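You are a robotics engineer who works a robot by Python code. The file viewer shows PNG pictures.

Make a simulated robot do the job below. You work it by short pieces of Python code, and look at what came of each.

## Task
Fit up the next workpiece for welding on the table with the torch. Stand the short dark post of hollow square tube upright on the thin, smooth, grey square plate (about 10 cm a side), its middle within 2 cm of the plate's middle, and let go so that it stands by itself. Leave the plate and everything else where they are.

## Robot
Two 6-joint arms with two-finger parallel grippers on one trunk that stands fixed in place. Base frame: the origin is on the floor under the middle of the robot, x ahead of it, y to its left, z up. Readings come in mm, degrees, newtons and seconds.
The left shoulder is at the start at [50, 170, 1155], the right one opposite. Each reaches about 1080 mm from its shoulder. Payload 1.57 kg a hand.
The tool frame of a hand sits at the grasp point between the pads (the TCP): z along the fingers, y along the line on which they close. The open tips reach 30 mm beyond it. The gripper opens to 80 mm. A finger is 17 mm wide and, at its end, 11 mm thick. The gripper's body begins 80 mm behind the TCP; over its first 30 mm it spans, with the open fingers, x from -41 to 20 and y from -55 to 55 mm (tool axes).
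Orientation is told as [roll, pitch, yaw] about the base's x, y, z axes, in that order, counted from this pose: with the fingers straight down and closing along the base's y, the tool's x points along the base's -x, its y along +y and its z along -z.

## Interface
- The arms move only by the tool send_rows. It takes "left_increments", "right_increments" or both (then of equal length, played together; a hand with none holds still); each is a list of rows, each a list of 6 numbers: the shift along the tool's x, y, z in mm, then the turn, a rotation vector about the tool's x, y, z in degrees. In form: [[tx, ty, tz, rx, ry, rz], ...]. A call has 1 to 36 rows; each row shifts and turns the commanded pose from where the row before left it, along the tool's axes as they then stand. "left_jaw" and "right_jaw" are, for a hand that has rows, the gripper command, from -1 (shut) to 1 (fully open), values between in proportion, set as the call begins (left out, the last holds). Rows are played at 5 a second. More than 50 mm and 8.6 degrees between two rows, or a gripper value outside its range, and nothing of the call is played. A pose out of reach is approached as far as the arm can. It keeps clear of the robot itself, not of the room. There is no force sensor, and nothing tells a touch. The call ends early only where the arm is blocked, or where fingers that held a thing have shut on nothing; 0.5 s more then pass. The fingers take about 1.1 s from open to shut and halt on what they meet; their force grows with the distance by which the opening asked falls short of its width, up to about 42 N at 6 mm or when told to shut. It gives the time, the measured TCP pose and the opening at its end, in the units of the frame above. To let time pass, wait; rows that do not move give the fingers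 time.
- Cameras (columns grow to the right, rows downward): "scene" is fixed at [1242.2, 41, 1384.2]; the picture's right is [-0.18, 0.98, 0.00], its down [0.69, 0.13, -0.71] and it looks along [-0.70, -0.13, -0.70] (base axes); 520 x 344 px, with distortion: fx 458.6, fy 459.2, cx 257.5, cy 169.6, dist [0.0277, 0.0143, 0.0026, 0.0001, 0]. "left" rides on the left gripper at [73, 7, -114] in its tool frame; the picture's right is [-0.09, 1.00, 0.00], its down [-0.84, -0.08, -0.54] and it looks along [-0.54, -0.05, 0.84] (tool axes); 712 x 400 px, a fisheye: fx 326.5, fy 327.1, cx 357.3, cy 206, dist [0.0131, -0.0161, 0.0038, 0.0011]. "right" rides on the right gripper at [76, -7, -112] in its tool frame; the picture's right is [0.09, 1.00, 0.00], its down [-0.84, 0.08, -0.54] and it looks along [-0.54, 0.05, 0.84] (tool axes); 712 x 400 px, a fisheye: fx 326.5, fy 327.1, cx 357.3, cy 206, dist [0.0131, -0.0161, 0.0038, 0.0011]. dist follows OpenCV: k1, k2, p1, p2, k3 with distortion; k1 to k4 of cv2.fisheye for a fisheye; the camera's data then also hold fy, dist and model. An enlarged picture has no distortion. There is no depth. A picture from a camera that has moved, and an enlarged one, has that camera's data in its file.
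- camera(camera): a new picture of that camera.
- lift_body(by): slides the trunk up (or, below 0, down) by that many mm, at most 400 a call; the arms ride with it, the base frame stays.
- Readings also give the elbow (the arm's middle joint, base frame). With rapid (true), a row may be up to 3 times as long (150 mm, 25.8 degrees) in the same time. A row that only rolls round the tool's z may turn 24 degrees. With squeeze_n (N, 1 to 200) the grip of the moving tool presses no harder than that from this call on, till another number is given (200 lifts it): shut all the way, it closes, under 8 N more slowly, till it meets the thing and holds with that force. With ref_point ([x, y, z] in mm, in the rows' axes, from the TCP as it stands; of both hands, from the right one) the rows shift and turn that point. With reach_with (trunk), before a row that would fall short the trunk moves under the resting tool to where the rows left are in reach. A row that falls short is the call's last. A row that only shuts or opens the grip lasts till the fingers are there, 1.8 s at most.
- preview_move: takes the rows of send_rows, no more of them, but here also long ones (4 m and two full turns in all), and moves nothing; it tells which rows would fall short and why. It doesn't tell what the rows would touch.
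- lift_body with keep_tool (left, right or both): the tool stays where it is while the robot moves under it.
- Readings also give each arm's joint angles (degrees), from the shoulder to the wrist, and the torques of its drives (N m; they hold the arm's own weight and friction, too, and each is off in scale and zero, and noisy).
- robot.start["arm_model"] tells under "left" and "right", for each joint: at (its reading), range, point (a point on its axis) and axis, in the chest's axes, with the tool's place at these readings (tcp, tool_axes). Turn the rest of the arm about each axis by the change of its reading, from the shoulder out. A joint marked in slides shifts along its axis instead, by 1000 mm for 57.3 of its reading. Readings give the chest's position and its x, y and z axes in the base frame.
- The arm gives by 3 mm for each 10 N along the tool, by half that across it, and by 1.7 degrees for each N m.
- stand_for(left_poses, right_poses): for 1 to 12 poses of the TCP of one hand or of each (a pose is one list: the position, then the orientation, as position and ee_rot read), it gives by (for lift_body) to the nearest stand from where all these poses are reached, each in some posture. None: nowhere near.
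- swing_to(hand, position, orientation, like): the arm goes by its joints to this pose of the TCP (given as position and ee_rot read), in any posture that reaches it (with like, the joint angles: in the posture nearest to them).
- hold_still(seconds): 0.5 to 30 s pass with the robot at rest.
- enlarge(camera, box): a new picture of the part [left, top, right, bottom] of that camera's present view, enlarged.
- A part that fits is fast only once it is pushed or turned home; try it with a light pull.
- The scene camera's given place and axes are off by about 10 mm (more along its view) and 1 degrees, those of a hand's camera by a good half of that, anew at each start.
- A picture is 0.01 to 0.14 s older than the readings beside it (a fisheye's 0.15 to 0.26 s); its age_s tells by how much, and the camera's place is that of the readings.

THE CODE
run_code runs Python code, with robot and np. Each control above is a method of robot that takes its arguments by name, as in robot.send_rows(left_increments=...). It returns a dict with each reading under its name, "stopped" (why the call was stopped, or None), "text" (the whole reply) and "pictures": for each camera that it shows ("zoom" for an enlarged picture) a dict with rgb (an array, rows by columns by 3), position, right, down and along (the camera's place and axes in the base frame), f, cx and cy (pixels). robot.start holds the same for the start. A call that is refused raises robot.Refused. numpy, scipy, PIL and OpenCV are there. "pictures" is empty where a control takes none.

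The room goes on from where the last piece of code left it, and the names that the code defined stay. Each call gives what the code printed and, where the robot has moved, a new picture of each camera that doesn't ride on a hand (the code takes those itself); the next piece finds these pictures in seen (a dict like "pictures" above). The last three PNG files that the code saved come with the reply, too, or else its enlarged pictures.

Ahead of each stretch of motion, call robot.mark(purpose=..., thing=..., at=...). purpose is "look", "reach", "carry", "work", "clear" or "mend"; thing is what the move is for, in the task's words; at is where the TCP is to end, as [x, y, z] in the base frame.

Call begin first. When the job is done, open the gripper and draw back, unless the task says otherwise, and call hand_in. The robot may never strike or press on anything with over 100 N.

Request:
begin()

```text
The code runs in /workdir/runs/start0.
time: 0.0
left_position: [792.9, 170.3, 932.7]
left_ee_rot: [-0.1, 0.1, -0.1]
left_opening: 79.8
left_joint angles: [0.0, 0.0, 8.9, 10.7, 0.0, -90.0, 0.0]
left_joint torques: [0.01, -0.1, -0.1, -0.01, 0.0, -0.01, 0.01]
left_elbow: [692.6, 172.3, 1157.1]
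right_position: [766.2, -279.8, 933.0]
right_ee_rot: [-0.1, 0.0, 0.0]
right_opening: 80.2
right_joint angles: [8.8, 0.0, 7.2, 11.4, 0.0, -90.0, -8.8]
right_joint torques: [0.08, 0.08, 0.02, 0.12, -0.01, -0.01, 0.0]
right_elbow: [667.7, -263.7, 1155.4]
trunk travel left (down, up): [-660.0, 310.0]
chest position: [0.3, -0.3, 1153.8]
chest axes: [[1.0, 0.0004, -0.0009], [-0.0004, 1.0, 0.0002], [0.0009, -0.0002, 1.0]]
at 0 s; pictures: scene
```

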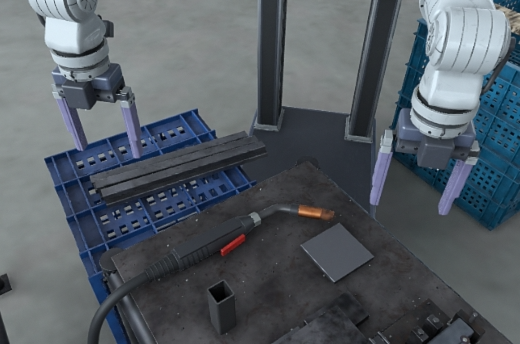

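```python
from PIL import Image
import cv2
print(robot.start.keys())
print(robot.start['arm_model'])
def save(p,name,s=1):
    im=Image.fromarray(p['rgb'])
    if s!=1: im=im.resize((int(im.width*s),int(im.height*s)),Image.LANCZOS)
    im.save(name)
S=robot.start['pictures']['scene']
print({k:v for k,v in S.items() if k!='rgb'})
save(S,'scene.png',2.5)
L=robot.camera(camera='left')['pictures']['left']
R=robot.camera(camera='right')['pictures']['right']
print({k:v for k,v in L.items() if k!='rgb'})
print({k:v for k,v in R.items() if k!='rgb'})
save(L,'l.png',2);save(R,'r.png',2)
```

```text
dict_keys(['stopped', 'text', 'time', 'left_position', 'left_ee_rot', 'left_opening', 'left_joint angles', 'left_joint torques', 'left_elbow', 'right_position', 'right_ee_rot', 'right_opening', 'right_joint angles', 'right_joint torques', 'right_elbow', 'trunk travel left (down, up)', 'chest position', 'chest axes', 'pictures', 'arm_model'])
{'left': {'at': [0.0, 0.0, 8.89, 10.74, 0.0, -90.0, 0.0], 'range': [[-107.0, 107.0], [0.0, 0.0], [0.0, 14.0], [0.0, 14.0], [-164.0, 164.0], [-115.0, 115.0], [-172.0, 172.0]], 'point': [[49.1, 170.2, -109.3], [49.0, 170.2, 0.7], [484.1, 170.2, 1.1], [691.5, 170.2, 1.3], [691.5, 170.2, 1.3], [791.5, 170.2, 1.4], [791.6, 170.2, -63.6]], 'axis': [[-0.0009, 0.0002, 1.0], [0.0, 0.0, 0.0], [1.0, 0.0, 0.0009], [1.0, 0.0, 0.0009], [-1.0, 0.0, -0.0009], [0.0, -1.0, 0.0001], [-0.0008, 0.0001, 1.0]], 'slides': [False, False, True, True, False, False, False], 'tcp': [791.7, 170.2, -218.6], 'tool_axes': [[-1.0, 0.0, -0.0008], [0.0, 1.0, -0.0001], [0.0008, -0.0001, -1.0]]}, 'right': {'at': [8.77, 0.0, 7.18, 11.36, 0.0, -89.96, -8.79], 'range': [[-107.0, 107.0], [0.0, 0.0], [0.0, 14.0], [0.0, 14.0], [-164.0, 164.0], [-115.0, 115.0], [-172.0, 172.0]], 'point': [[49.1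, -169.8, -109.2], [49.0, -169.8, 0.8], [449.6, -231.6, 1.1], [665.3, -264.9, 1.3], [665.3, -264.9, 1.3], [764.2, -280.1, 1.4], [764.3, -280.1, -63.6]], 'axis': [[0.0009, -0.0002, -1.0], [0.0, 0.0, 0.0], [0.9883, -0.1524, 0.0009], [0.9883, -0.1524, 0.0009], [0.9883, -0.1524, 0.0009], [-0.1524, -0.9883, 0.0], [0.0015, -0.0002, -1.0]], 'slides': [False, False, True, True, False, False, False], 'tcp': [764.5, -280.2, -218.6], 'tool_axes': [[-1.0, -0.0005, -0.0015], [-0.0005, 1.0, -0.0002], [0.0015, -0.0002, -1.0]]}}
{'position': array([1242.2,   41. , 1384.2]), 'right': array([-0.1776,  0.9841,  0.    ]), 'down': array([ 0.6938,  0.1252, -0.7092]), 'along': array([-0.6979, -0.126 , -0.705 ]), 'f': 458.6, 'cx': 257.5, 'cy': 169.6, 'fy': 459.2, 'dist': array([0.0277, 0.0143, 0.0026, 0.0001, 0.    ]), 'model': 'radial', 'age_s': 0.029}
{'position': array([ 719.6,  176.4, 1047.3]), 'right': array([ 9.130e-02,  9.958e-01, -6.000e-04]), 'down': array([ 0.8366, -0.0764,  0.5424]), 'along': array([ 0.54  , -0.05  , -0.8402]), 'f': 326.5, 'cx': 357.3, 'cy': 206.0, 'fy': 327.1, 'dist': array([ 0.0131, -0.0161,  0.0038,  0.0011]), 'model': 'fisheye', 'age_s': 0.251}
{'position': array([ 690.6, -286.8, 1046.2]), 'right': array([-9.320e-02,  9.957e-01,  6.000e-04]), 'down': array([0.8366, 0.078 , 0.5423]), 'along': array([ 0.5399,  0.0511, -0.8402]), 'f': 326.5, 'cx': 357.3, 'cy': 206.0, 'fy': 327.1, 'dist': array([ 0.0131, -0.0161,  0.0038,  0.0011]), 'model': 'fisheye', 'age_s': 0.245}
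at 0 s; pictures: scene.png, l.png, r.png
```

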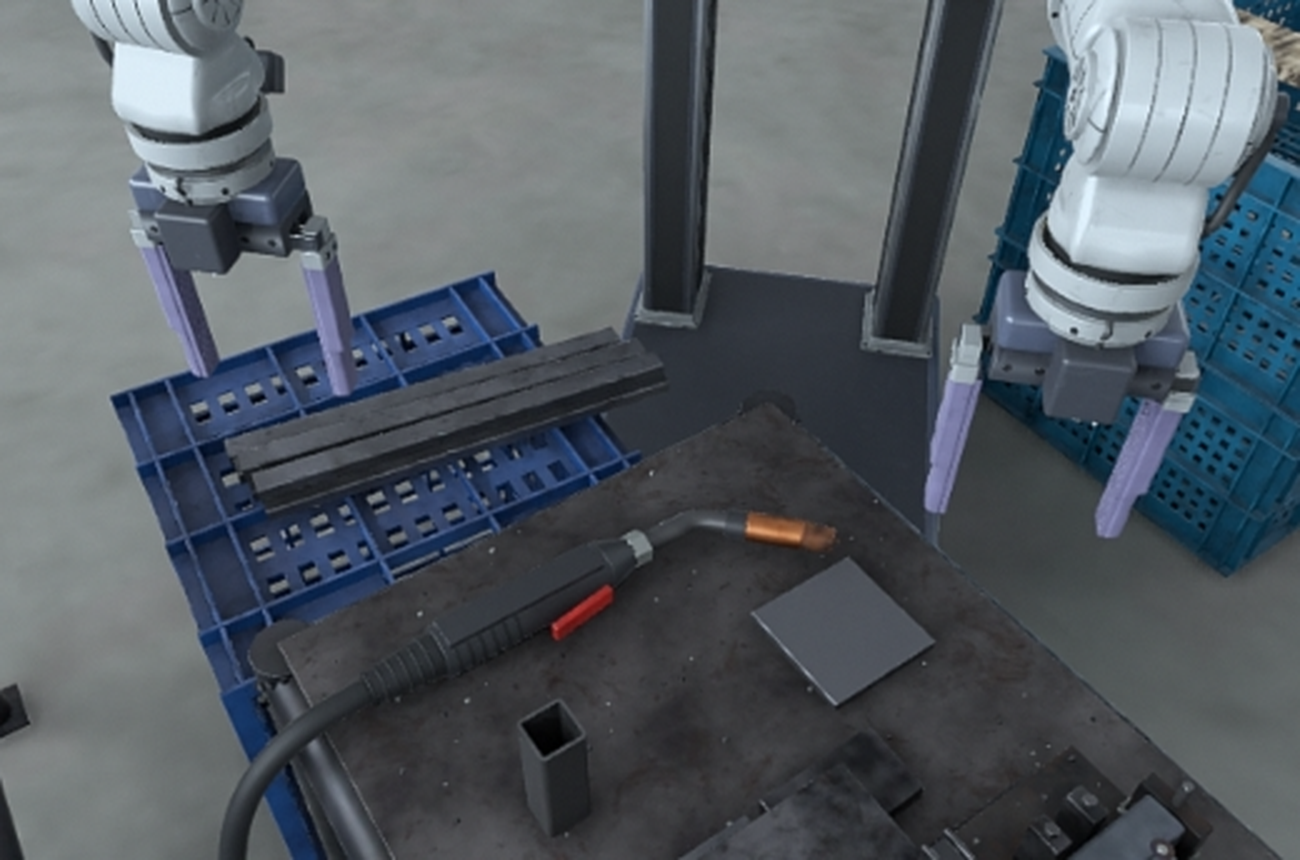

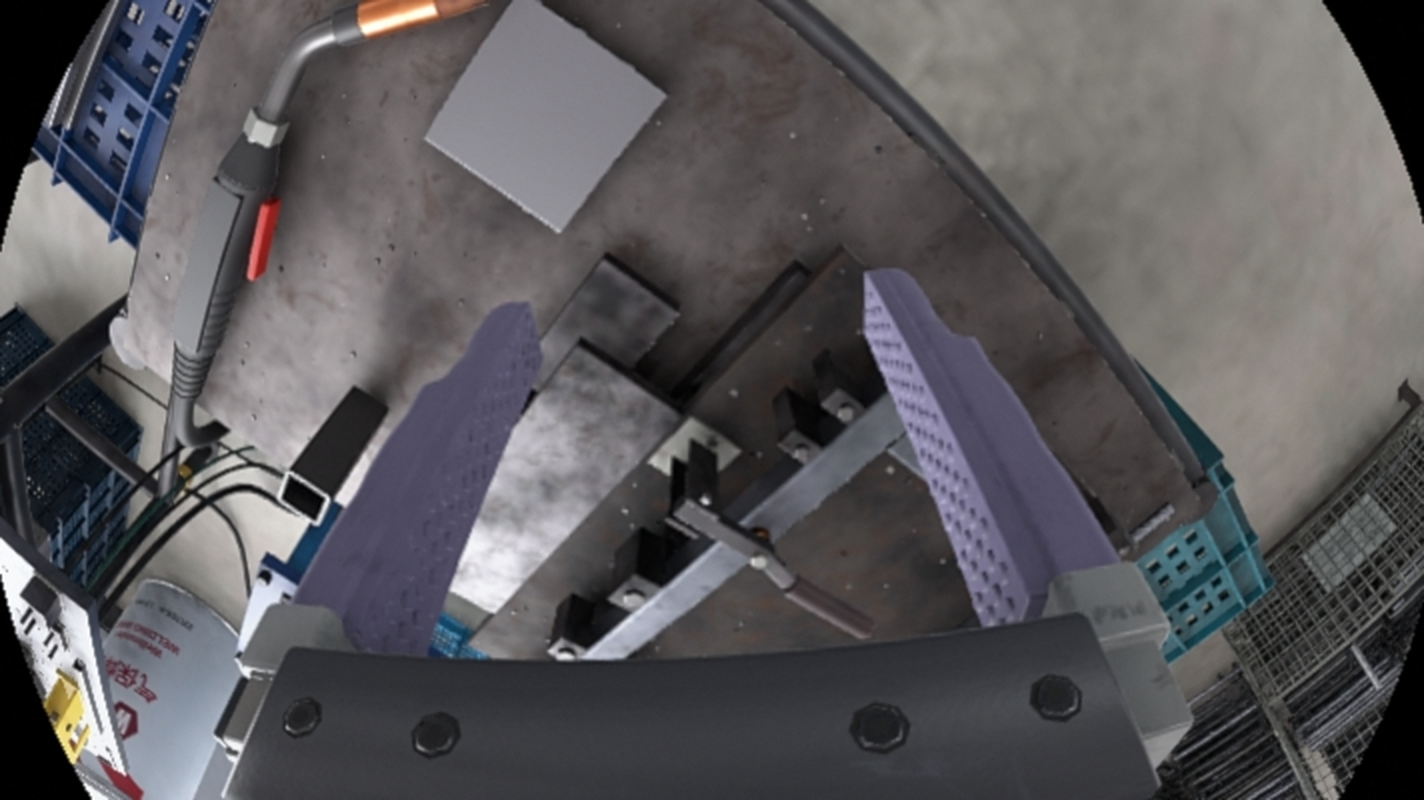

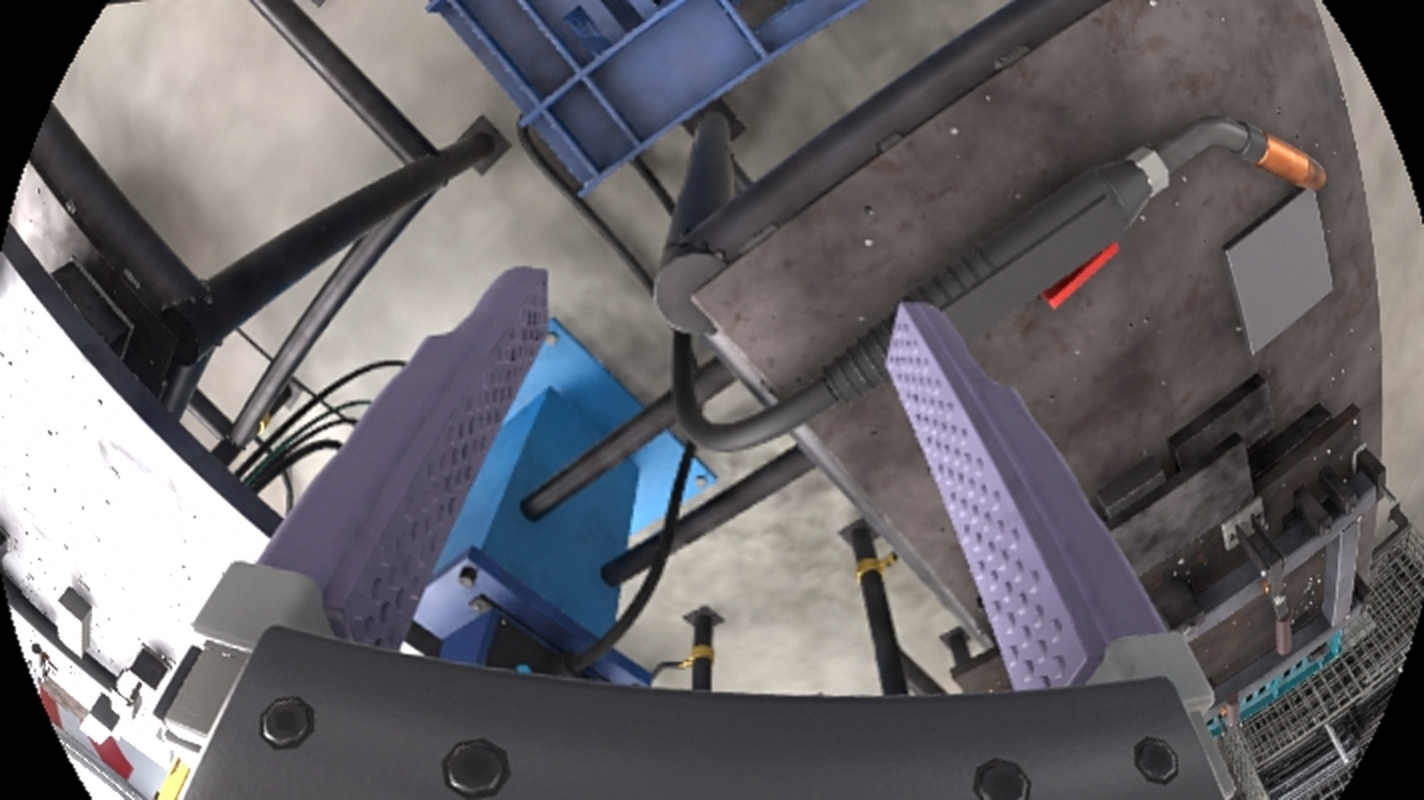

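```python
Z1=robot.enlarge(camera='scene',box=[180,265,270,344])['pictures']['zoom']
Z2=robot.enlarge(camera='scene',box=[290,205,390,295])['pictures']['zoom']
Z3=robot.enlarge(camera='left',box=[120,180,215,275])['pictures']['zoom']
for i,z in enumerate([Z1,Z2,Z3]):
    print(z['rgb'].shape,{k:v for k,v in z.items() if k!='rgb'}); save(z,f'z{i}.png')
```

```text
(347, 520, 3) {'position': array([1242.2,   41. , 1384.2]), 'right': array([-0.1776,  0.9841,  0.    ]), 'down': array([ 0.6938,  0.1252, -0.7092]), 'along': array([-0.6979, -0.126 , -0.705 ]), 'f': 2037.2, 'cx': 403.8, 'cy': -421.7, 'age_s': 0.029}
(347, 520, 3) {'position': array([1242.2,   41. , 1384.2]), 'right': array([-0.1776,  0.9841,  0.    ]), 'down': array([ 0.6938,  0.1252, -0.7092]), 'along': array([-0.6979, -0.126 , -0.705 ]), 'f': 1775.8, 'cx': -58.6, 'cy': -136.1, 'age_s': 0.029}
(712, 712, 3) {'position': array([ 719.6,  176.4, 1047.3]), 'right': array([ 9.130e-02,  9.958e-01, -6.000e-04]), 'down': array([ 0.8366, -0.0764,  0.5424]), 'along': array([ 0.54  , -0.05  , -0.8402]), 'f': 1629.5, 'cx': 1470.4, 'cy': 221.6, 'age_s': 0.251}
at 0 s; pictures: z0.png, z1.png, z2.png
```

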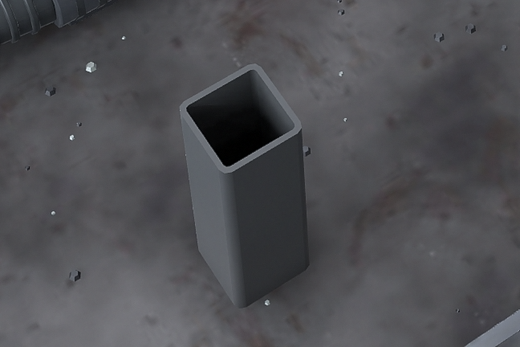

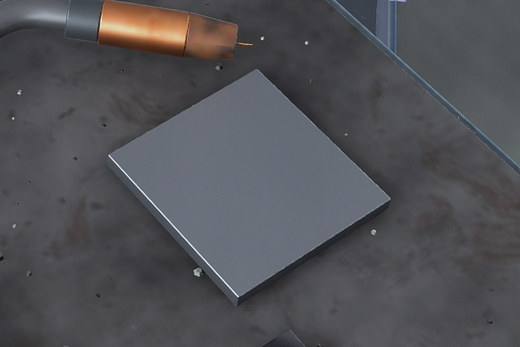

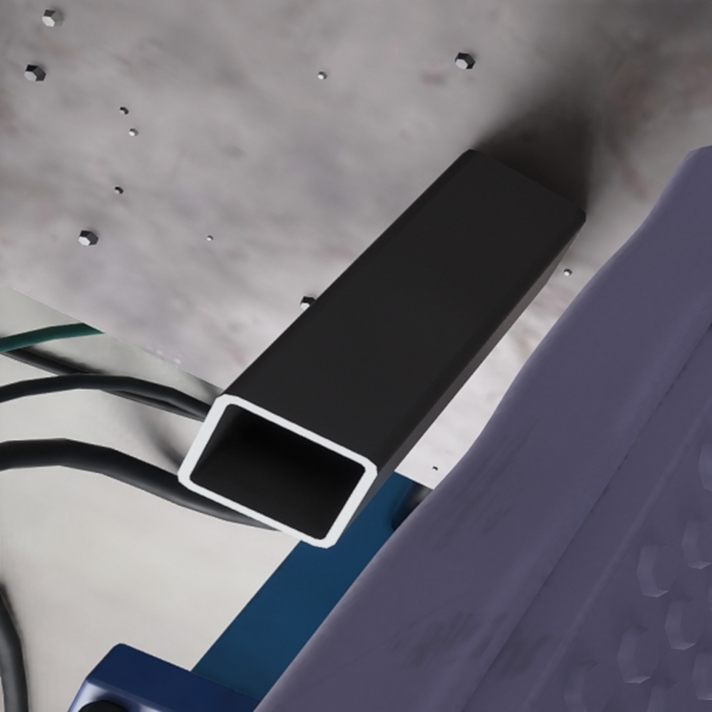

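```python
Z4=robot.enlarge(camera='left',box=[200,0,345,130])['pictures']['zoom']
Z5=robot.enlarge(camera='right',box=[595,80,690,190])['pictures']['zoom']
for i,z in enumerate([Z4,Z5]):
    print(z['rgb'].shape,{k:v for k,v in z.items() if k!='rgb'}); save(z,f'z{i}.png')
```

```text
(712, 712, 3) {'position': array([ 719.6,  176.4, 1047.3]), 'right': array([ 9.130e-02,  9.958e-01, -6.000e-04]), 'down': array([ 0.8366, -0.0764,  0.5424]), 'along': array([ 0.54  , -0.05  , -0.8402]), 'f': 1237.3, 'cx': 759.4, 'cy': 998.5, 'age_s': 0.251}
(712, 712, 3) {'position': array([ 690.6, -286.8, 1046.2]), 'right': array([-9.320e-02,  9.957e-01,  6.000e-04]), 'down': array([0.8366, 0.078 , 0.5423]), 'along': array([ 0.5399,  0.0511, -0.8402]), 'f': 795.2, 'cx': -706.4, 'cy': 647.7, 'age_s': 0.245}
at 0 s; pictures: z0.png, z1.png
```

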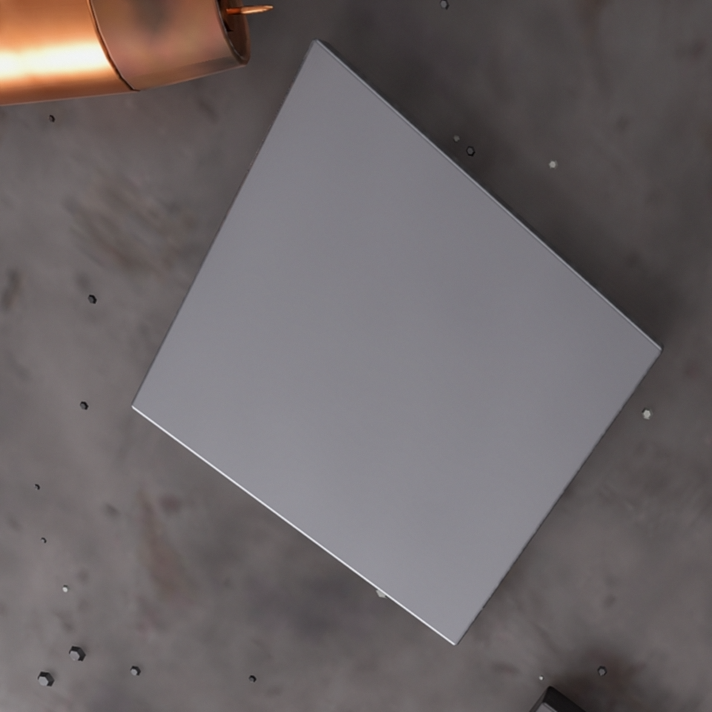

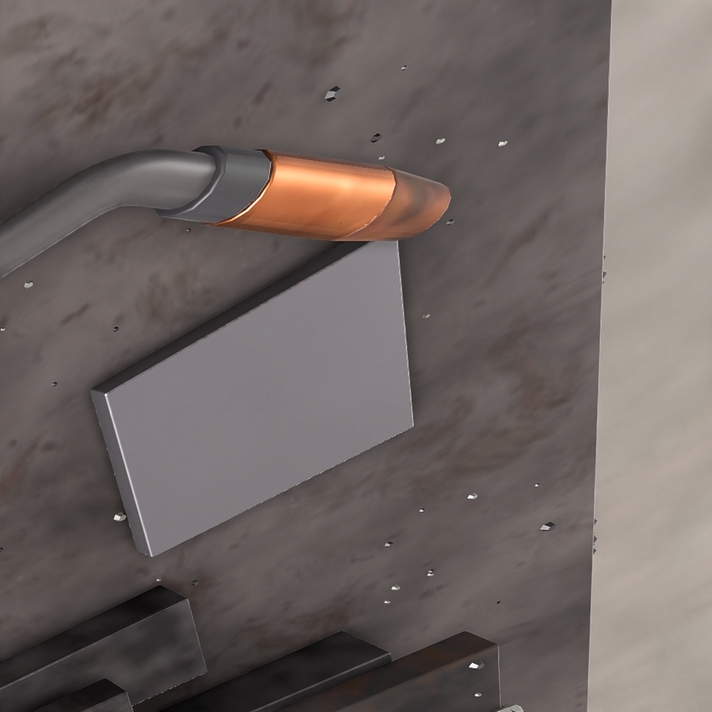

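```python
def ray(p,u,v):
    if p.get('model')=='fisheye':
        K=np.array([[p['f'],0,p['cx']],[0,p['fy'],p['cy']],[0,0,1]])
        x,y=cv2.fisheye.undistortPoints(np.array([[[u,v]]],float),K,np.array(p['dist']))[0,0]
    elif p.get('model')=='radial':
        K=np.array([[p['f'],0,p['cx']],[0,p['fy'],p['cy']],[0,0,1]])
        x,y=cv2.undistortPoints(np.array([[[u,v]]],float),K,np.array(p['dist']))[0,0]
    else:
        x,y=(u-p['cx'])/p['f'],(v-p['cy'])/p['f']
    d=p['along']+x*p['right']+y*p['down']
    return np.array(p['position'],float),d/np.linalg.norm(d)
def tri(rs):
    A=np.zeros((3,3));b=np.zeros(3)
    for o,d in rs:
        M=np.eye(3)-np.outer(d,d);A+=M;b+=M@o
    X=np.linalg.solve(A,b)
    return X,[round(float(np.linalg.norm(np.cross(X-o,d))),1) for o,d in rs]
def onz(r,z):
    o,d=r;return o+d*(z-o[2])/d[2]
np.set_printoptions(precision=1,suppress=True)
obs={
'pA':[(Z2,258,69),(Z4,316,41)],
'pB':[(Z2,391,199),(Z4,661,350),(Z5,413,426)],
'pC':[(Z2,238,297),(Z4,455,644),(Z5,151,555)],
'pD':[(Z2,109,155),(Z4,133,406),(Z5,105,393)],
's1':[(Z2,198,272),(Z4,382,593),(Z5,120,517)],
's2':[(Z2,373.5,232),(Z4,647,414)],
's3':[(Z2,346,134.5),(Z4,553,164),(Z5,427,316)],
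'wire':[(Z2,252,45),(Z4,273,8)],
# post rim
'r1':[(Z1,255,63),(Z3,222,392)],
'r2':[(Z1,303,129),(Z3,380,465)],
'r3':[(Z1,226,175),(Z3,328,550)],
'r4':[(Z1,178,106),(Z3,175,479)],
'b2':[(Z1,309,268),(Z3,587,214)],
's4':[(Z1,267.5,302.5),(Z3,435,468)],
's5':[(Z1,91,67),(Z3,88,238)],
's6':[(Z1,341,74),(Z3,322,75)],
}
P={}
for k,o in obs.items():
    P[k],e=tri([ray(*a) for a in o]);print(k,P[k],e)
for a,b in ['AB','BC','CD','DA']:
    print(np.linalg.norm(P['p'+a]-P['p'+b]))
for a,b in ['12','23','34','41']:
    d=P['r'+a]-P['r'+b];print(np.linalg.norm(d),np.degrees(np.arctan2(d[1],d[0])))
```

```text
pA [685.4  90.3 714.5] [6.1, 6.1]
pB [750.5 156.5 729.2] [11.2, 6.8, 9.6]
pC [813.   93.7 728.3] [10.2, 6.5, 8.8]
pD [749.9  31.3 728.2] [9.9, 5.8, 7.7]
s1 [799.8  76.3 722.1] [10.2, 6.4, 8.6]
s2 [763.7 148.  703.8] [4.5, 4.5]
s3 [712.9 137.2 722.4] [11.3, 6.4, 9.2]
wire [680.7  86.  726. ] [5.9, 5.9]
r1 [893.8 -74.1 803.7] [4.0, 4.0]
r2 [914.6 -53.5 803.1] [3.7, 3.7]
r3 [934.9 -73.6 803.8] [3.7, 3.7]
r4 [913.8 -94.6 803.8] [3.8, 3.8]
b2 [915.4 -55.  710.2] [4.2, 4.2]
s4 [949.  -66.3 765.2] [14.0, 14.0]
s5 [ 882.4 -134.8  758.5] [1.0, 1.0]
s6 [856.4 -58.9 751.7] [11.3, 11.3]
94.03776770622324
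88.66479722811623
88.76786635684577
88.47398073544637
29.27009938090314 -135.3119044984159
28.649410747728933 135.28793127239277
29.76128847721761 44.70377440555688
28.64727031155045 -45.709027217345486
at 0 s; pictures: none, as the robot has not moved
```

```python
F1=robot.enlarge(camera='scene',box=[360,150,480,230])['pictures']['zoom']
F2=robot.enlarge(camera='scene',box=[45,90,165,170])['pictures']['zoom']
F3=robot.enlarge(camera='left',box=[200,100,520,260])['pictures']['zoom']
for i,z in enumerate([F1,F2,F3]):
    print(z['rgb'].shape,{k:v for k,v in z.items() if k in('f','cx','cy')}); save(z,f'z{i}.png',2)
```

```text
(347, 520, 3) {'f': 1992.1, 'cx': -442.0, 'cy': 85.4}
(347, 520, 3) {'f': 1992.1, 'cx': 919.4, 'cy': 345.2}
(712, 712, 3) {'f': 643.1, 'cx': 348.7, 'cy': 415.6}
at 0 s; pictures: z0.png, z1.png, z2.png
```

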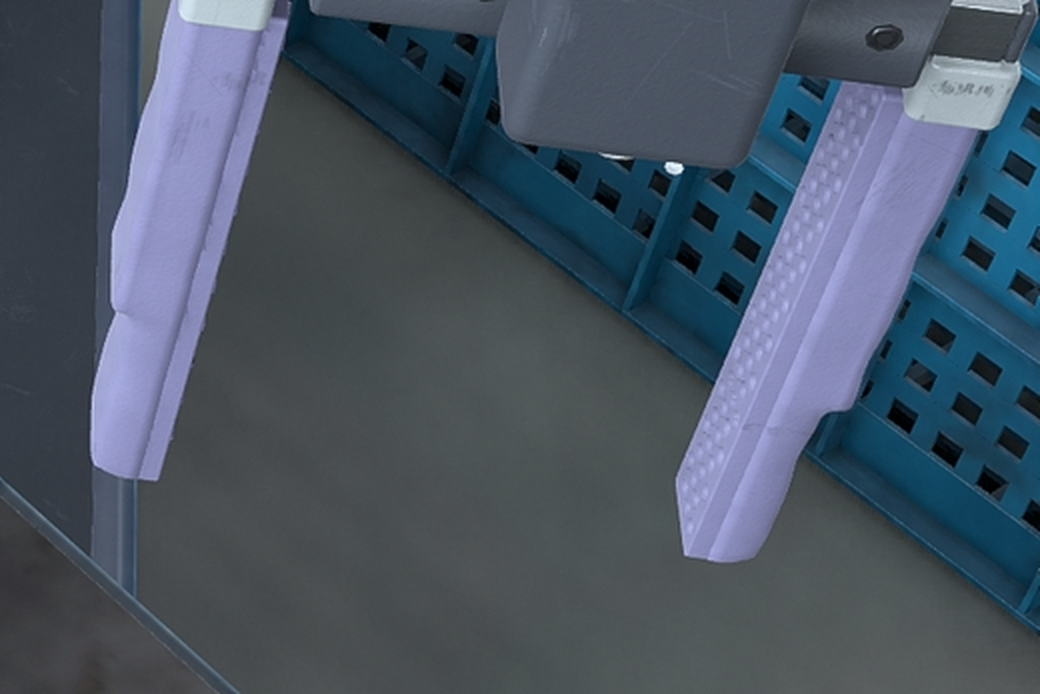

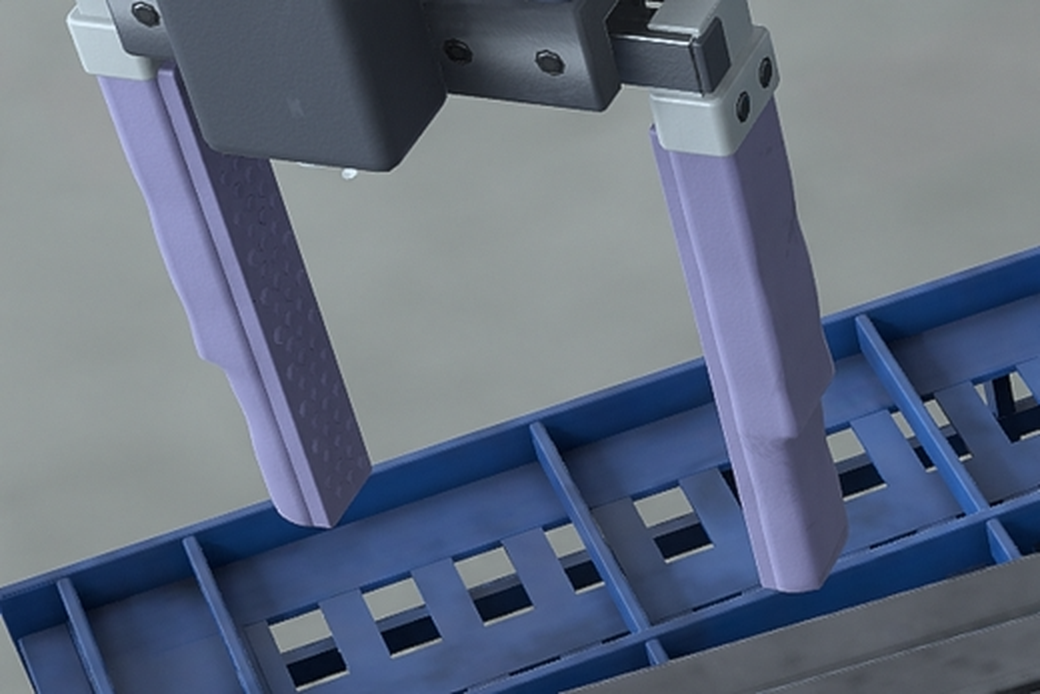

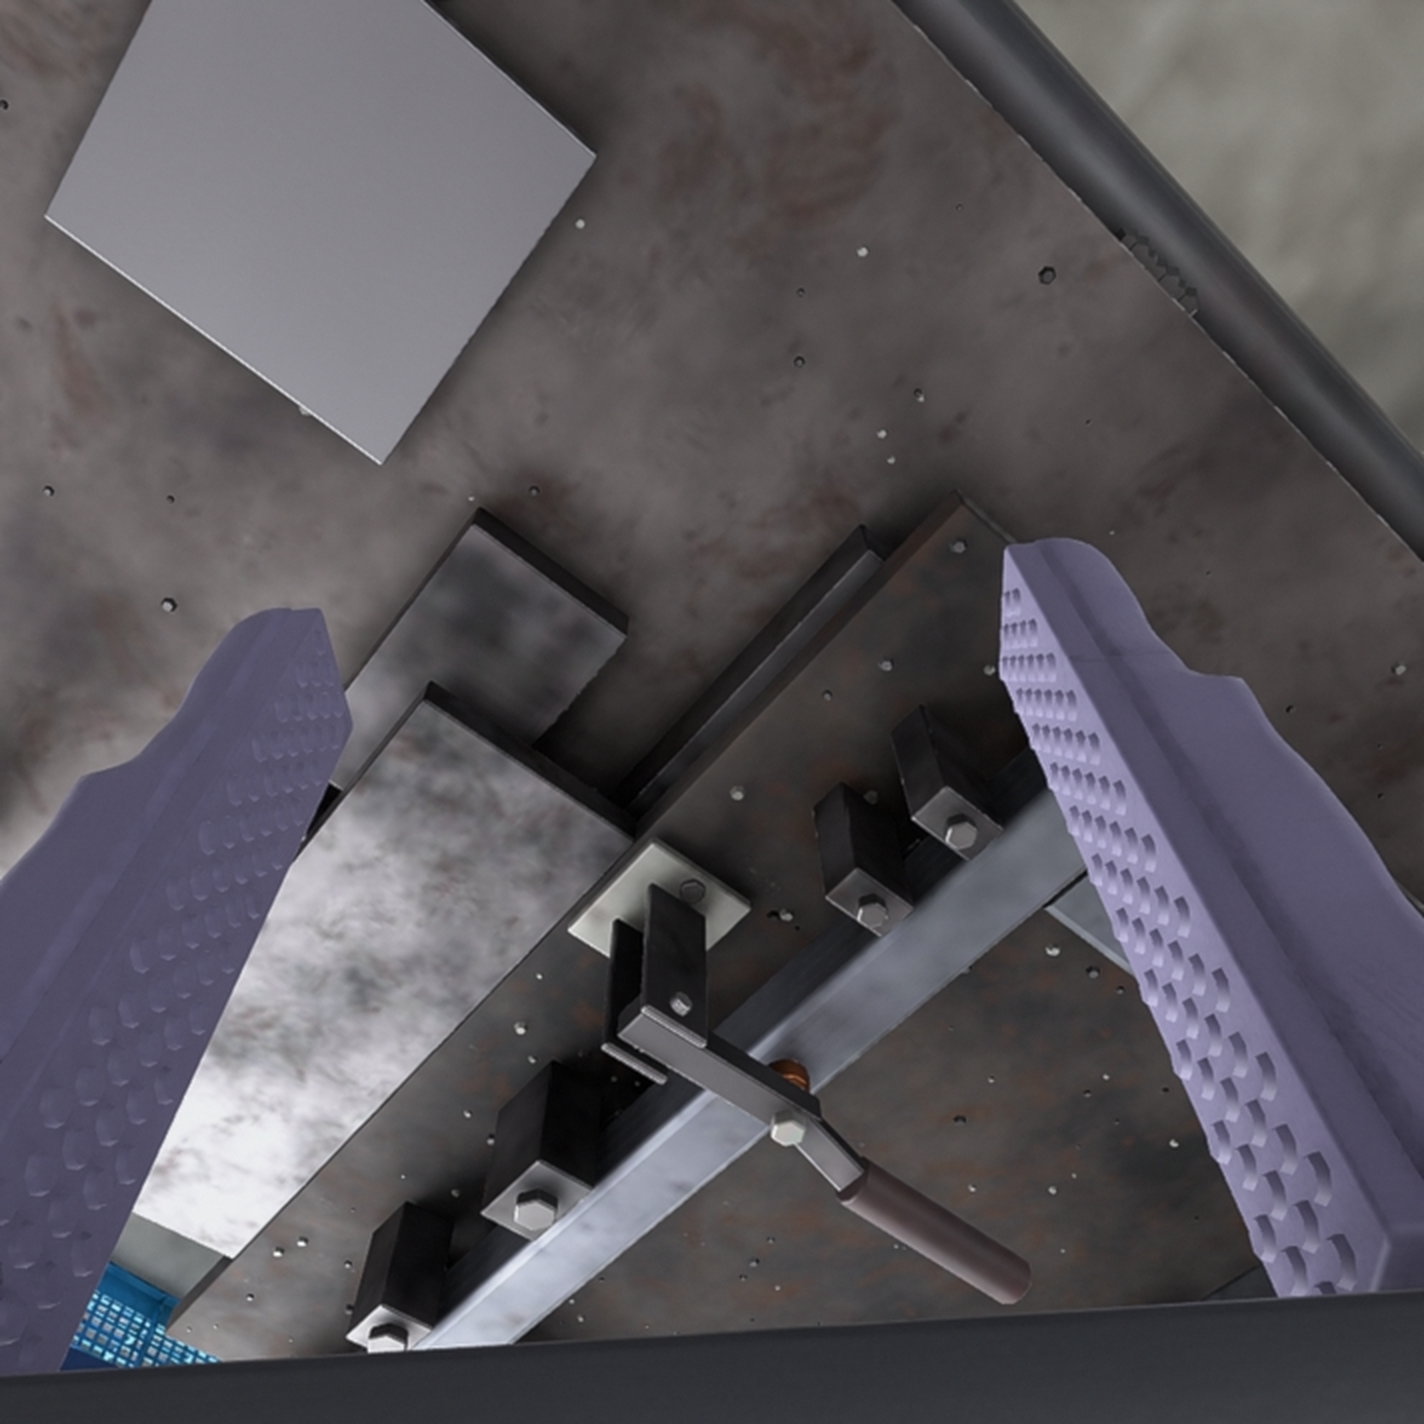

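```python
F4=robot.enlarge(camera='right',box=[200,100,520,260])['pictures']['zoom']
F5=robot.enlarge(camera='scene',box=[90,170,290,303])['pictures']['zoom']
F6=robot.enlarge(camera='right',box=[410,10,610,210])['pictures']['zoom']
for i,z in enumerate([F4,F5,F6]):
    print(z['rgb'].shape,{k:v for k,v in z.items() if k in('f','cx','cy')}); save(z,f'z{i}.png',2)
```

```text
(712, 712, 3) {'f': 643.1, 'cx': 348.7, 'cy': 415.6}
(347, 520, 3) {'f': 1196.5, 'cx': 435.2, 'cy': -0.1}
(712, 712, 3) {'f': 706.4, 'cx': -115.0, 'cy': 670.7}
at 0 s; pictures: z0.png, z1.png, z2.png
```

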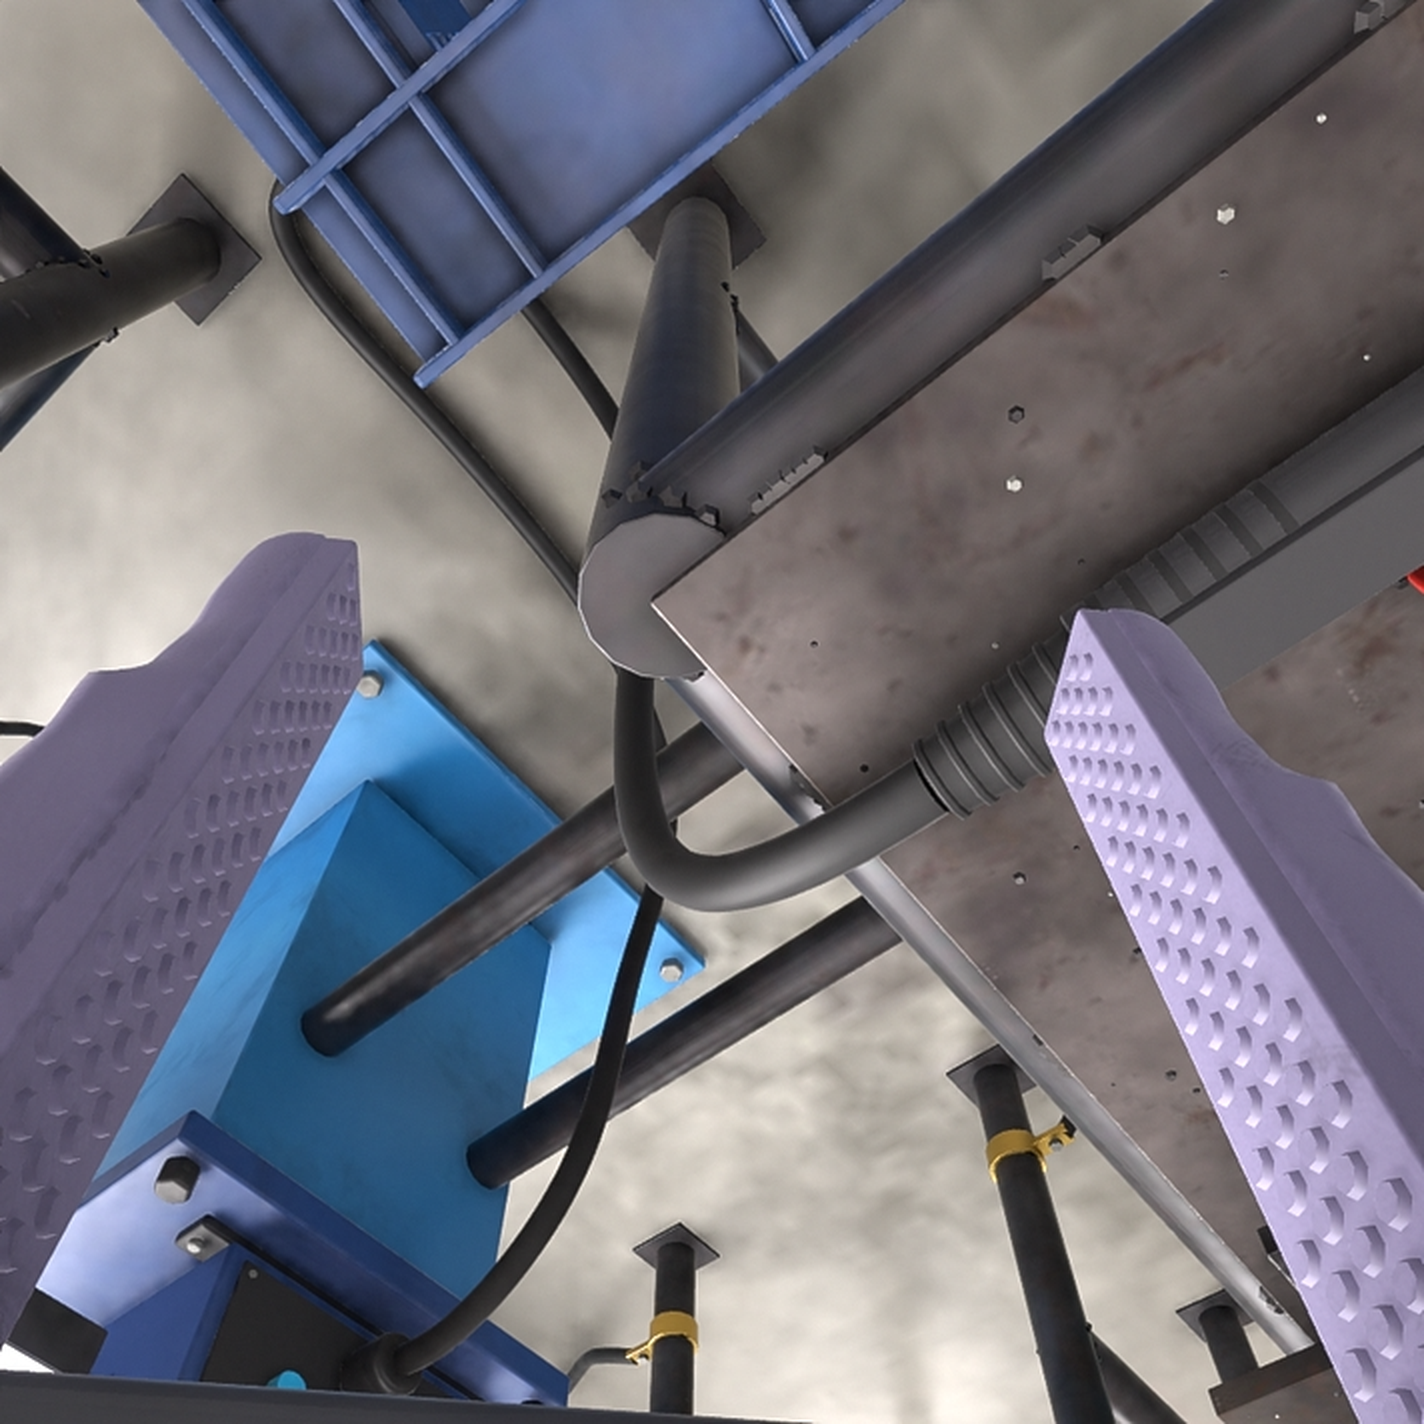

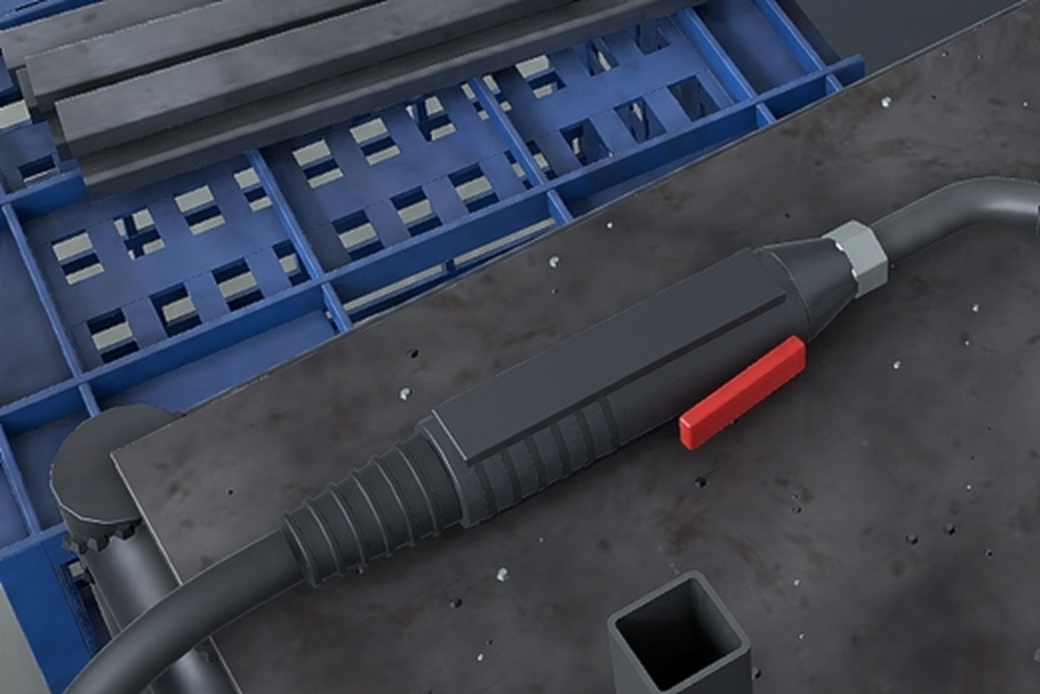

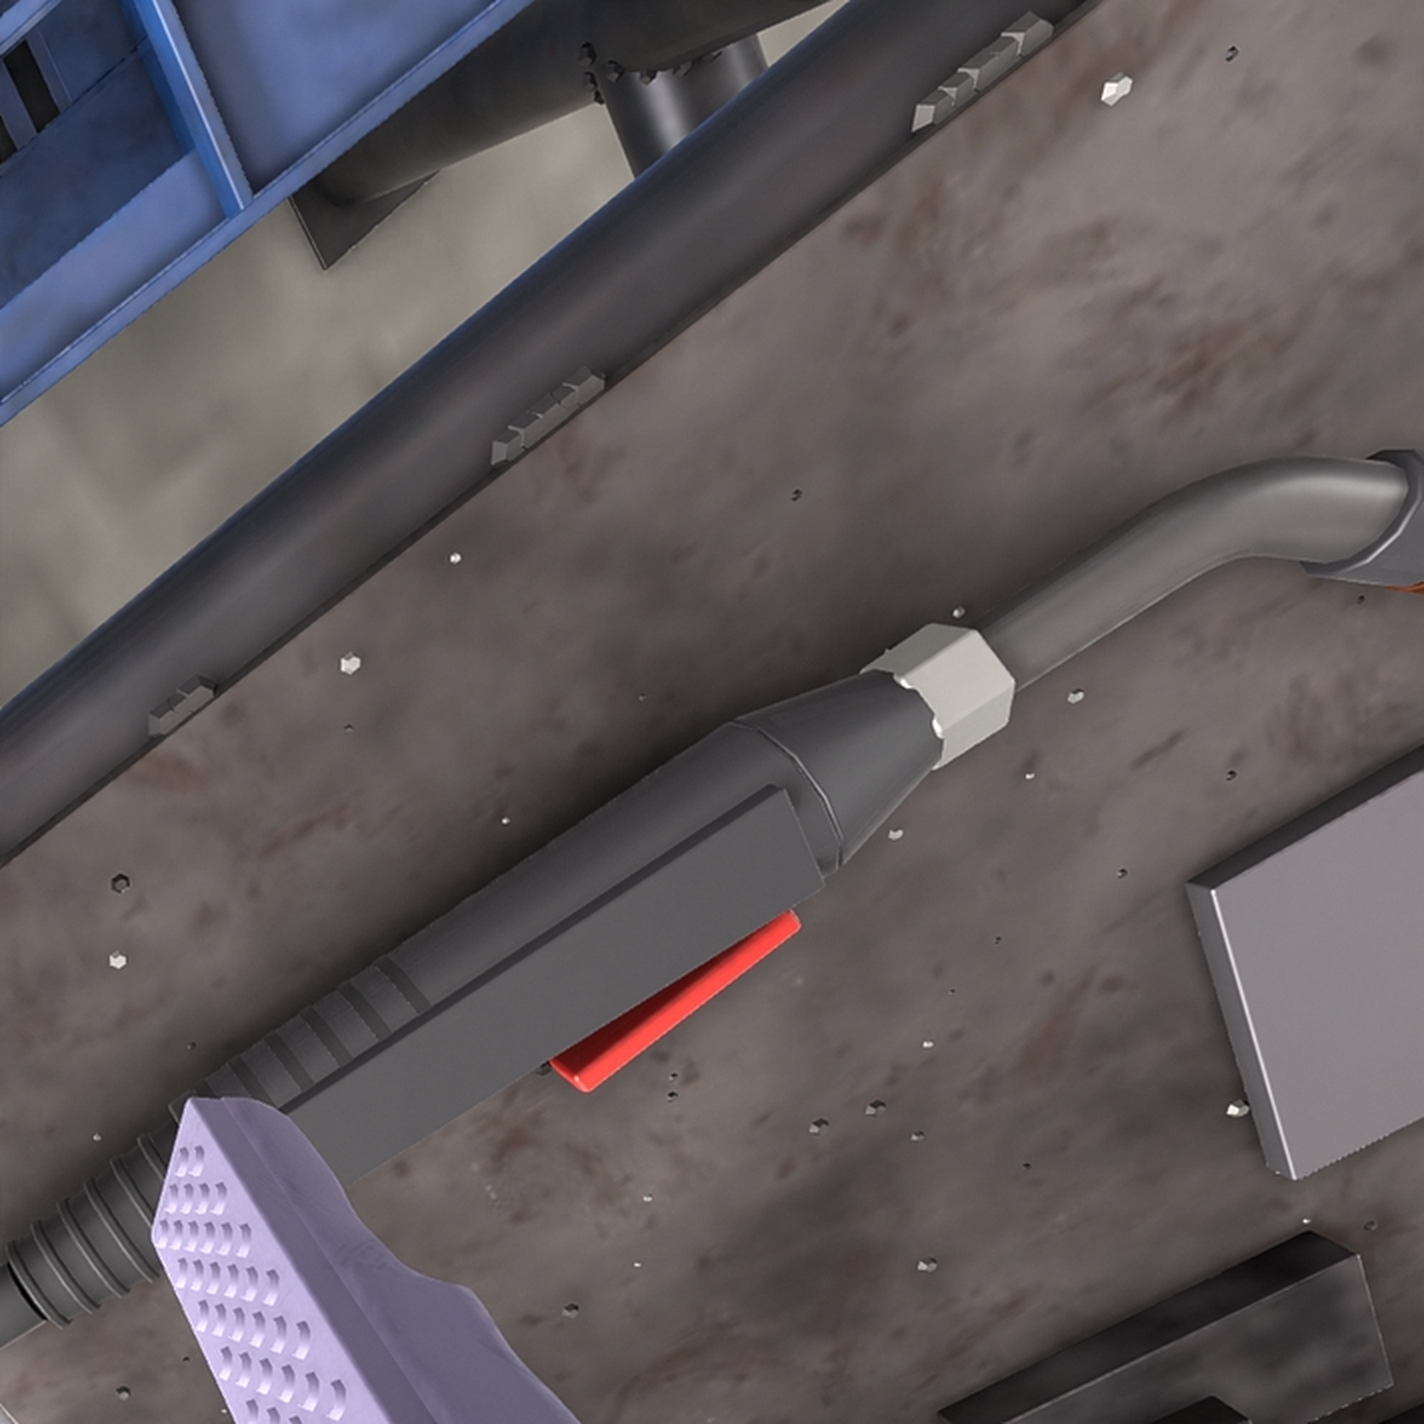

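```python
from scipy.spatial.transform import Rotation as Rot
from scipy.optimize import least_squares
R0=np.diag([-1.,1,-1])
def Rtool(rpy): return Rot.from_euler('xyz',rpy,degrees=True).as_matrix()@R0
st=robot.start
pose0={h:(np.array(st[h+'_position'],float),Rtool(st[h+'_ee_rot'])) for h in('left','right')}
for z in (S,Z1,Z2,F1,F2,F5): z['cam']='scene'
for z in (L,Z3,Z4,F3): z['cam']='left'
for z in (R,Z5,F4,F6): z['cam']='right'
def h2(p,u,v): return (p,(u+.5)/2-.5,(v+.5)/2-.5)
for k in('s4','s5','s6','b2'): obs.pop(k,None)
pairs=[((886,102),(1116,90),None),((610,225),(455,558),None),((554,262),(350,663),None),((405,394),(117,961),None),((412,353),(120,883),None),((976,308),(1076,695),None),((897,365),(895,834),None),((967,343),(1030,776),None),((912,539),(819,1127),(46,679)),((950,529),(876,1108),(77,654)),((989,552),(917,1136),(135,671)),((969,487),(928,1044),(65,589)),((796,582),(648,1198),None),((801,636),(637,1265),None),((456,603),(124,1392),None)]
for i,(a,b,c) in enumerate(pairs):
    obs[f'st{i}']=[h2(F5,*a),h2(F6,*b)]+([(Z4,*c)] if c else [])
obs['tc']=[h2(F5,111,452),h2(F4,652,602)]
fing=[('left',-1,-1,h2(F1,159,480)),('left',-1,1,h2(F1,685,556)),('left',1,1,h2(F1,677,479)),
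('right',-1,-1,h2(F2,332,527)),('right',1,-1,h2(F2,372,468)),('right',-1,1,h2(F2,762,586)),
('left',1,-1,h2(F3,320,609)),('left',-1,-1,h2(F3,353,724)),('left',1,1,h2(F3,1005,547)),('left',-1,1,h2(F3,1000,670)),
('right',1,-1,h2(F4,356,541)),('right',-1,-1,h2(F4,363,668)),('right',1,1,h2(F4,1079,609)),('right',-1,1,h2(F4,1045,735))]
fing=[(pose0[h],40.,sx,sy,o) for h,sx,sy,o in fing]
cams=['scene','left','right']
corr={c:np.zeros(6) for c in cams}
def camframe(p,c=None):
    c=corr[p['cam']] if c is None else c
    M=np.array([p['right'],p['down'],p['along']]).T
    return np.array(p['position'])+M@c[:3], M@Rot.from_rotvec(np.radians(c[3:])).as_matrix()
def proj(p,X,c=None):
    o,M=camframe(p,c);q=np.linalg.solve(M,X-o)
    return np.array([p['cx']+p['f']*q[0]/q[2],p['cy']+p['f']*q[1]/q[2]])
def cray(p,u,v):
    o,M=camframe(p);q=dict(p);q.update(position=o,right=M[:,0],down=M[:,1],along=M[:,2]);return ray(q,u,v)
def BA(verbose=True):
    global corr,P,ex
    keys=list(obs)
    X0=np.array([tri([cray(*a) for a in obs[k]])[0] for k in keys])
    x0=np.r_[np.concatenate([corr[c] for c in cams]),7.5,30,0,720,X0.ravel()]
    def res(x,lab=None):
        cc={c:x[6*i:6*i+6] for i,c in enumerate(cams)};w,tl,dy,zt=x[18:22];X=dict(zip(keys,x[22:].reshape(-1,3)))
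        r=[]
        def add(n,e):
            r.extend(np.atleast_1d(e))
            if lab is not None: lab.append((n,np.atleast_1d(e)))
        add('ps',cc['scene']/[8,8,14,.8,.8,.8])
        for c in cams[1:]: add('p'+c,cc[c]/[4,4,7,.5,.5,.5])
        add('f',[(w-7.5)/1.5,(tl-30)/1,dy/0.7])
        for k in keys:
            for p,u,v in obs[k]: add(k+p['cam'],(proj(p,X[k],cc[p['cam']])-[u,v])/(3 if k[0]=='r' else 1.0))
            if k[0]=='s': add(k+'z',(X[k][2]-zt)/0.7)
        for (t,Rm),hw,sx,sy,(p,u,v) in fing:
            add('fing'+p['cam'],(proj(p,t+Rm@[sx*w,sy*(hw+dy),tl],cc[p['cam']])-[u,v])/(3 if p['cam']=='scene' else 1.5))
        return np.array(r)
    sol=least_squares(res,x0,loss='soft_l1',x_scale='jac')
    x=sol.x;corr={c:x[6*i:6*i+6] for i,c in enumerate(cams)};ex=x[18:22];P=dict(zip(keys,x[22:].reshape(-1,3)))
    lab=[];res(x,lab)
    print(corr,ex)
    print([(n,e) for n,e in lab if np.abs(e).max()>1.5])
    if verbose:
        for k in keys: print(k,P[k])
BA()
for a,b in ['AB','BC','CD','DA']:
    print(np.linalg.norm(P['p'+a]-P['p'+b]))
for a,b in ['12','23','34','41']:
    d=P['r'+a]-P['r'+b];print(np.linalg.norm(d),np.degrees(np.arctan2(d[1],d[0])))
```

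```text
{'scene': array([ 0. ,  2.7, -1.9,  0.4, -0.2, -0.6]), 'left': array([ 4.6,  5.3,  5. , -0.5, -0. ,  0.1]), 'right': array([-0.9,  9.5, 13.9,  0.6, -0.4, -0.5])} [  7.9  30.    0.6 719.1]
[('pright', array([-0.2,  2.4,  2. ,  1.1, -0.9, -0.9])), ('st14scene', array([-37.9,  20.7])), ('st14right', array([  1.2, -36.2])), ('st14z', array([2.3]))]
pA [694.3  92.5 726.7]
pB [756.8 155.  726.3]
pC [819.4  92.1 725.6]
pD [756.8  29.4 725.5]
s1 [806.3  74.6 719.4]
s2 [770.8 149.1 719. ]
s3 [719.3 135.8 719.1]
wire [689.6  88.4 737.3]
r1 [898.8 -70.5 808.5]
r2 [919.2 -49.8 808.3]
r3 [939.5 -69.8 808.9]
r4 [918.8 -90.9 808.5]
st0 [632.7 -65.6 719.2]
st1 [ 711.5 -152.7  719. ]
st2 [ 731.9 -167.5  719.1]
st3 [ 797.3 -201.   719.1]
st4 [ 780.1 -204.3  719. ]
st5 [723.3 -16.8 718.9]
st6 [753.3 -39.5 719. ]
st7 [739.2 -17.4 719. ]
st8 [820.5 -22.2 718.8]
st9 [814.5 -11.  718.9]
st10 [820.5   2.6 718.8]
st11 [797.7  -7.4 719. ]
st12 [843.1 -55.5 719.1]
st13 [861.8 -50.1 719.1]
st14 [ 890.5 -177.4  720.7]
tc [ 837.8 -289.2  718.6]
88.433576737597
88.83937224946061
88.64281171213179
88.79258520381443
29.12911406642692 -134.53871183123147
28.5369709809514 135.30044684202363
29.519664204210873 45.38314932976005
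28.492732708843597 -45.481651831547886
at 0 s; pictures: none, as the robot has not moved
```

```python
obs.pop('st14');BA(False)
plate=np.mean([P['p'+k] for k in 'ABCD'],0);post=np.mean([P['r'+k] for k in '1234'],0)
print(plate,post,[P['p'+k] for k in 'ABCD'],[P['r'+k] for k in '1234'])
zt=ex[3]
for a in [(Z1,309,268),(Z1,241,309),(Z1,197,248),(Z3,587,214),(Z3,469,148)]:
    print(onz(cray(*a),zt))
# plate thickness
for z in (0,4,6,8): print(z,proj(Z2,P['pC']-[0,0,z]),proj(Z5,P['pD']-[0,0,z]))
for h in('left','right'):
  for yaw in (45,-45):
    print(h,yaw,robot.stand_for(**{h+'_poses':[[919,-70,880,0,0,yaw],[919,-70,790,0,0,yaw],[757,92,797,0,0,yaw],[757,92,900,0,0,yaw]]})['text'])
```

```text
{'scene': array([ 1. ,  1.8, -1.7,  0.3, -0.2, -0.6]), 'left': array([ 4.5,  5.1,  4.8, -0.6,  0. ,  0.1]), 'right': array([-0.7,  9.3, 13.4,  0.4, -0.5, -0.5])} [  7.9  30.    0.7 718.9]
[('pright', array([-0.2,  2.3,  1.9,  0.9, -1. , -1. ]))]
[757.   92.2 725.8] [919.2 -70.1 808.8] [array([694.4,  92.4, 726.4]), array([756.9, 155.1, 726. ]), array([819.6,  92.1, 725.5]), array([757. ,  29.4, 725.3])] [array([898.9, -70.4, 808.7]), array([919.3, -49.6, 808.5]), array([939.6, -69.7, 809.2]), array([918.9, -90.7, 808.7])]
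[920.8 -50.1 718.9]
[939.6 -69.6 718.9]
[920.9 -90.1 718.9]
[919.8 -50.1 718.9]
[899.4 -70.3 718.9]
0 [238.1 296.9] [105.1 393.3]
4 [236.9 302. ] [ 96.4 390.6]
6 [236.4 304.5] [ 92.1 389.2]
8 [235.8 307.1] [ 87.9 387.9]
left 45 by: None
left -45 by: None
right 45 by: None
right -45 by: None
at 0 s; pictures: scene
```

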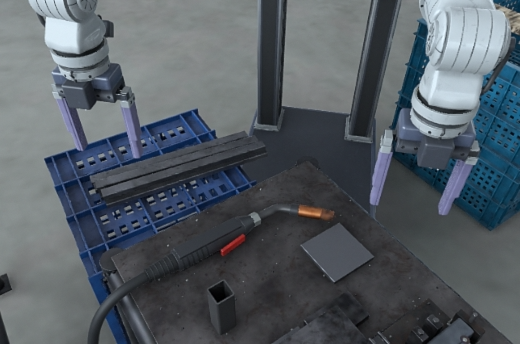

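```python
for h in('left','right'):
  for yaw in (45,-45):
    print(h,yaw,robot.stand_for(**{h+'_poses':[[919,-70,800,0,0,yaw],[757,92,806,0,0,yaw]]})['text'])
for rows in ([[0,0,10,0,0,0]]*15,[[0,0,-10,0,0,0]]*15,[[-153,210,0,0,0,45]],[[-153,210,0,0,0,-45]]):
    r=robot.preview_move(right_increments=rows);print(rows[0],r['text'])
r=robot.preview_move(right_increments=[[0,0,10,0,0,0]]*15,left_increments=[[0,0,10,0,0,0]]*15);print(r['text'])
```

```text
left 45 by: None
left -45 by: None
right 45 by: None
right -45 by: None
[0, 0, 10, 0, 0, 0] right hand would fall short: row 1, 2, 3, 4, 5, 6, 7, 8, 9, 10, 11, 12, 13, 14, 15 (row 1: the arm can't take that pose from this posture; short by 10.0 mm and 0.0 degrees; the last pose is in reach with the trunk moved by -150.0 mm; with reach_with the robot looks for a place from which the rows are in reach)
[0, 0, -10, 0, 0, 0] right hand would fall short: row 1, 2, 3, 4, 5, 6, 7, 8, 9, 10, 11, 12, 13, 14, 15 (row 1: the arm can't take that pose from this posture; short by 10.0 mm and 0.0 degrees; the last pose is in reach with the trunk moved by 150.0 mm; with reach_with the robot looks for a place from which the rows are in reach)
[-153, 210, 0, 0, 0, 45] every row is in reach
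[-153, 210, 0, 0, 0, -45] every row is in reach
left hand would fall short: row 1, 2, 3, 4, 5, 6, 7, 8, 9, 10, 11, 12, 13, 14, 15 (row 1: the arm can't take that pose from this posture; short by 10.0 mm and 0.0 degrees; the last pose is in reach with the trunk moved by -150.0 mm; with reach_with the robot looks for a place from which the rows are in reach)
right hand would fall short: row 1, 2, 3, 4, 5, 6, 7, 8, 9, 10, 11, 12, 13, 14, 15 (row 1: the arm can't take that pose from this posture; short by 10.0 mm and 0.0 degrees; the last pose is in reach with the trunk moved by -150.0 mm; with reach_with the robot looks for a place from which the rows are in reach)
at 0 s; pictures: scene
```

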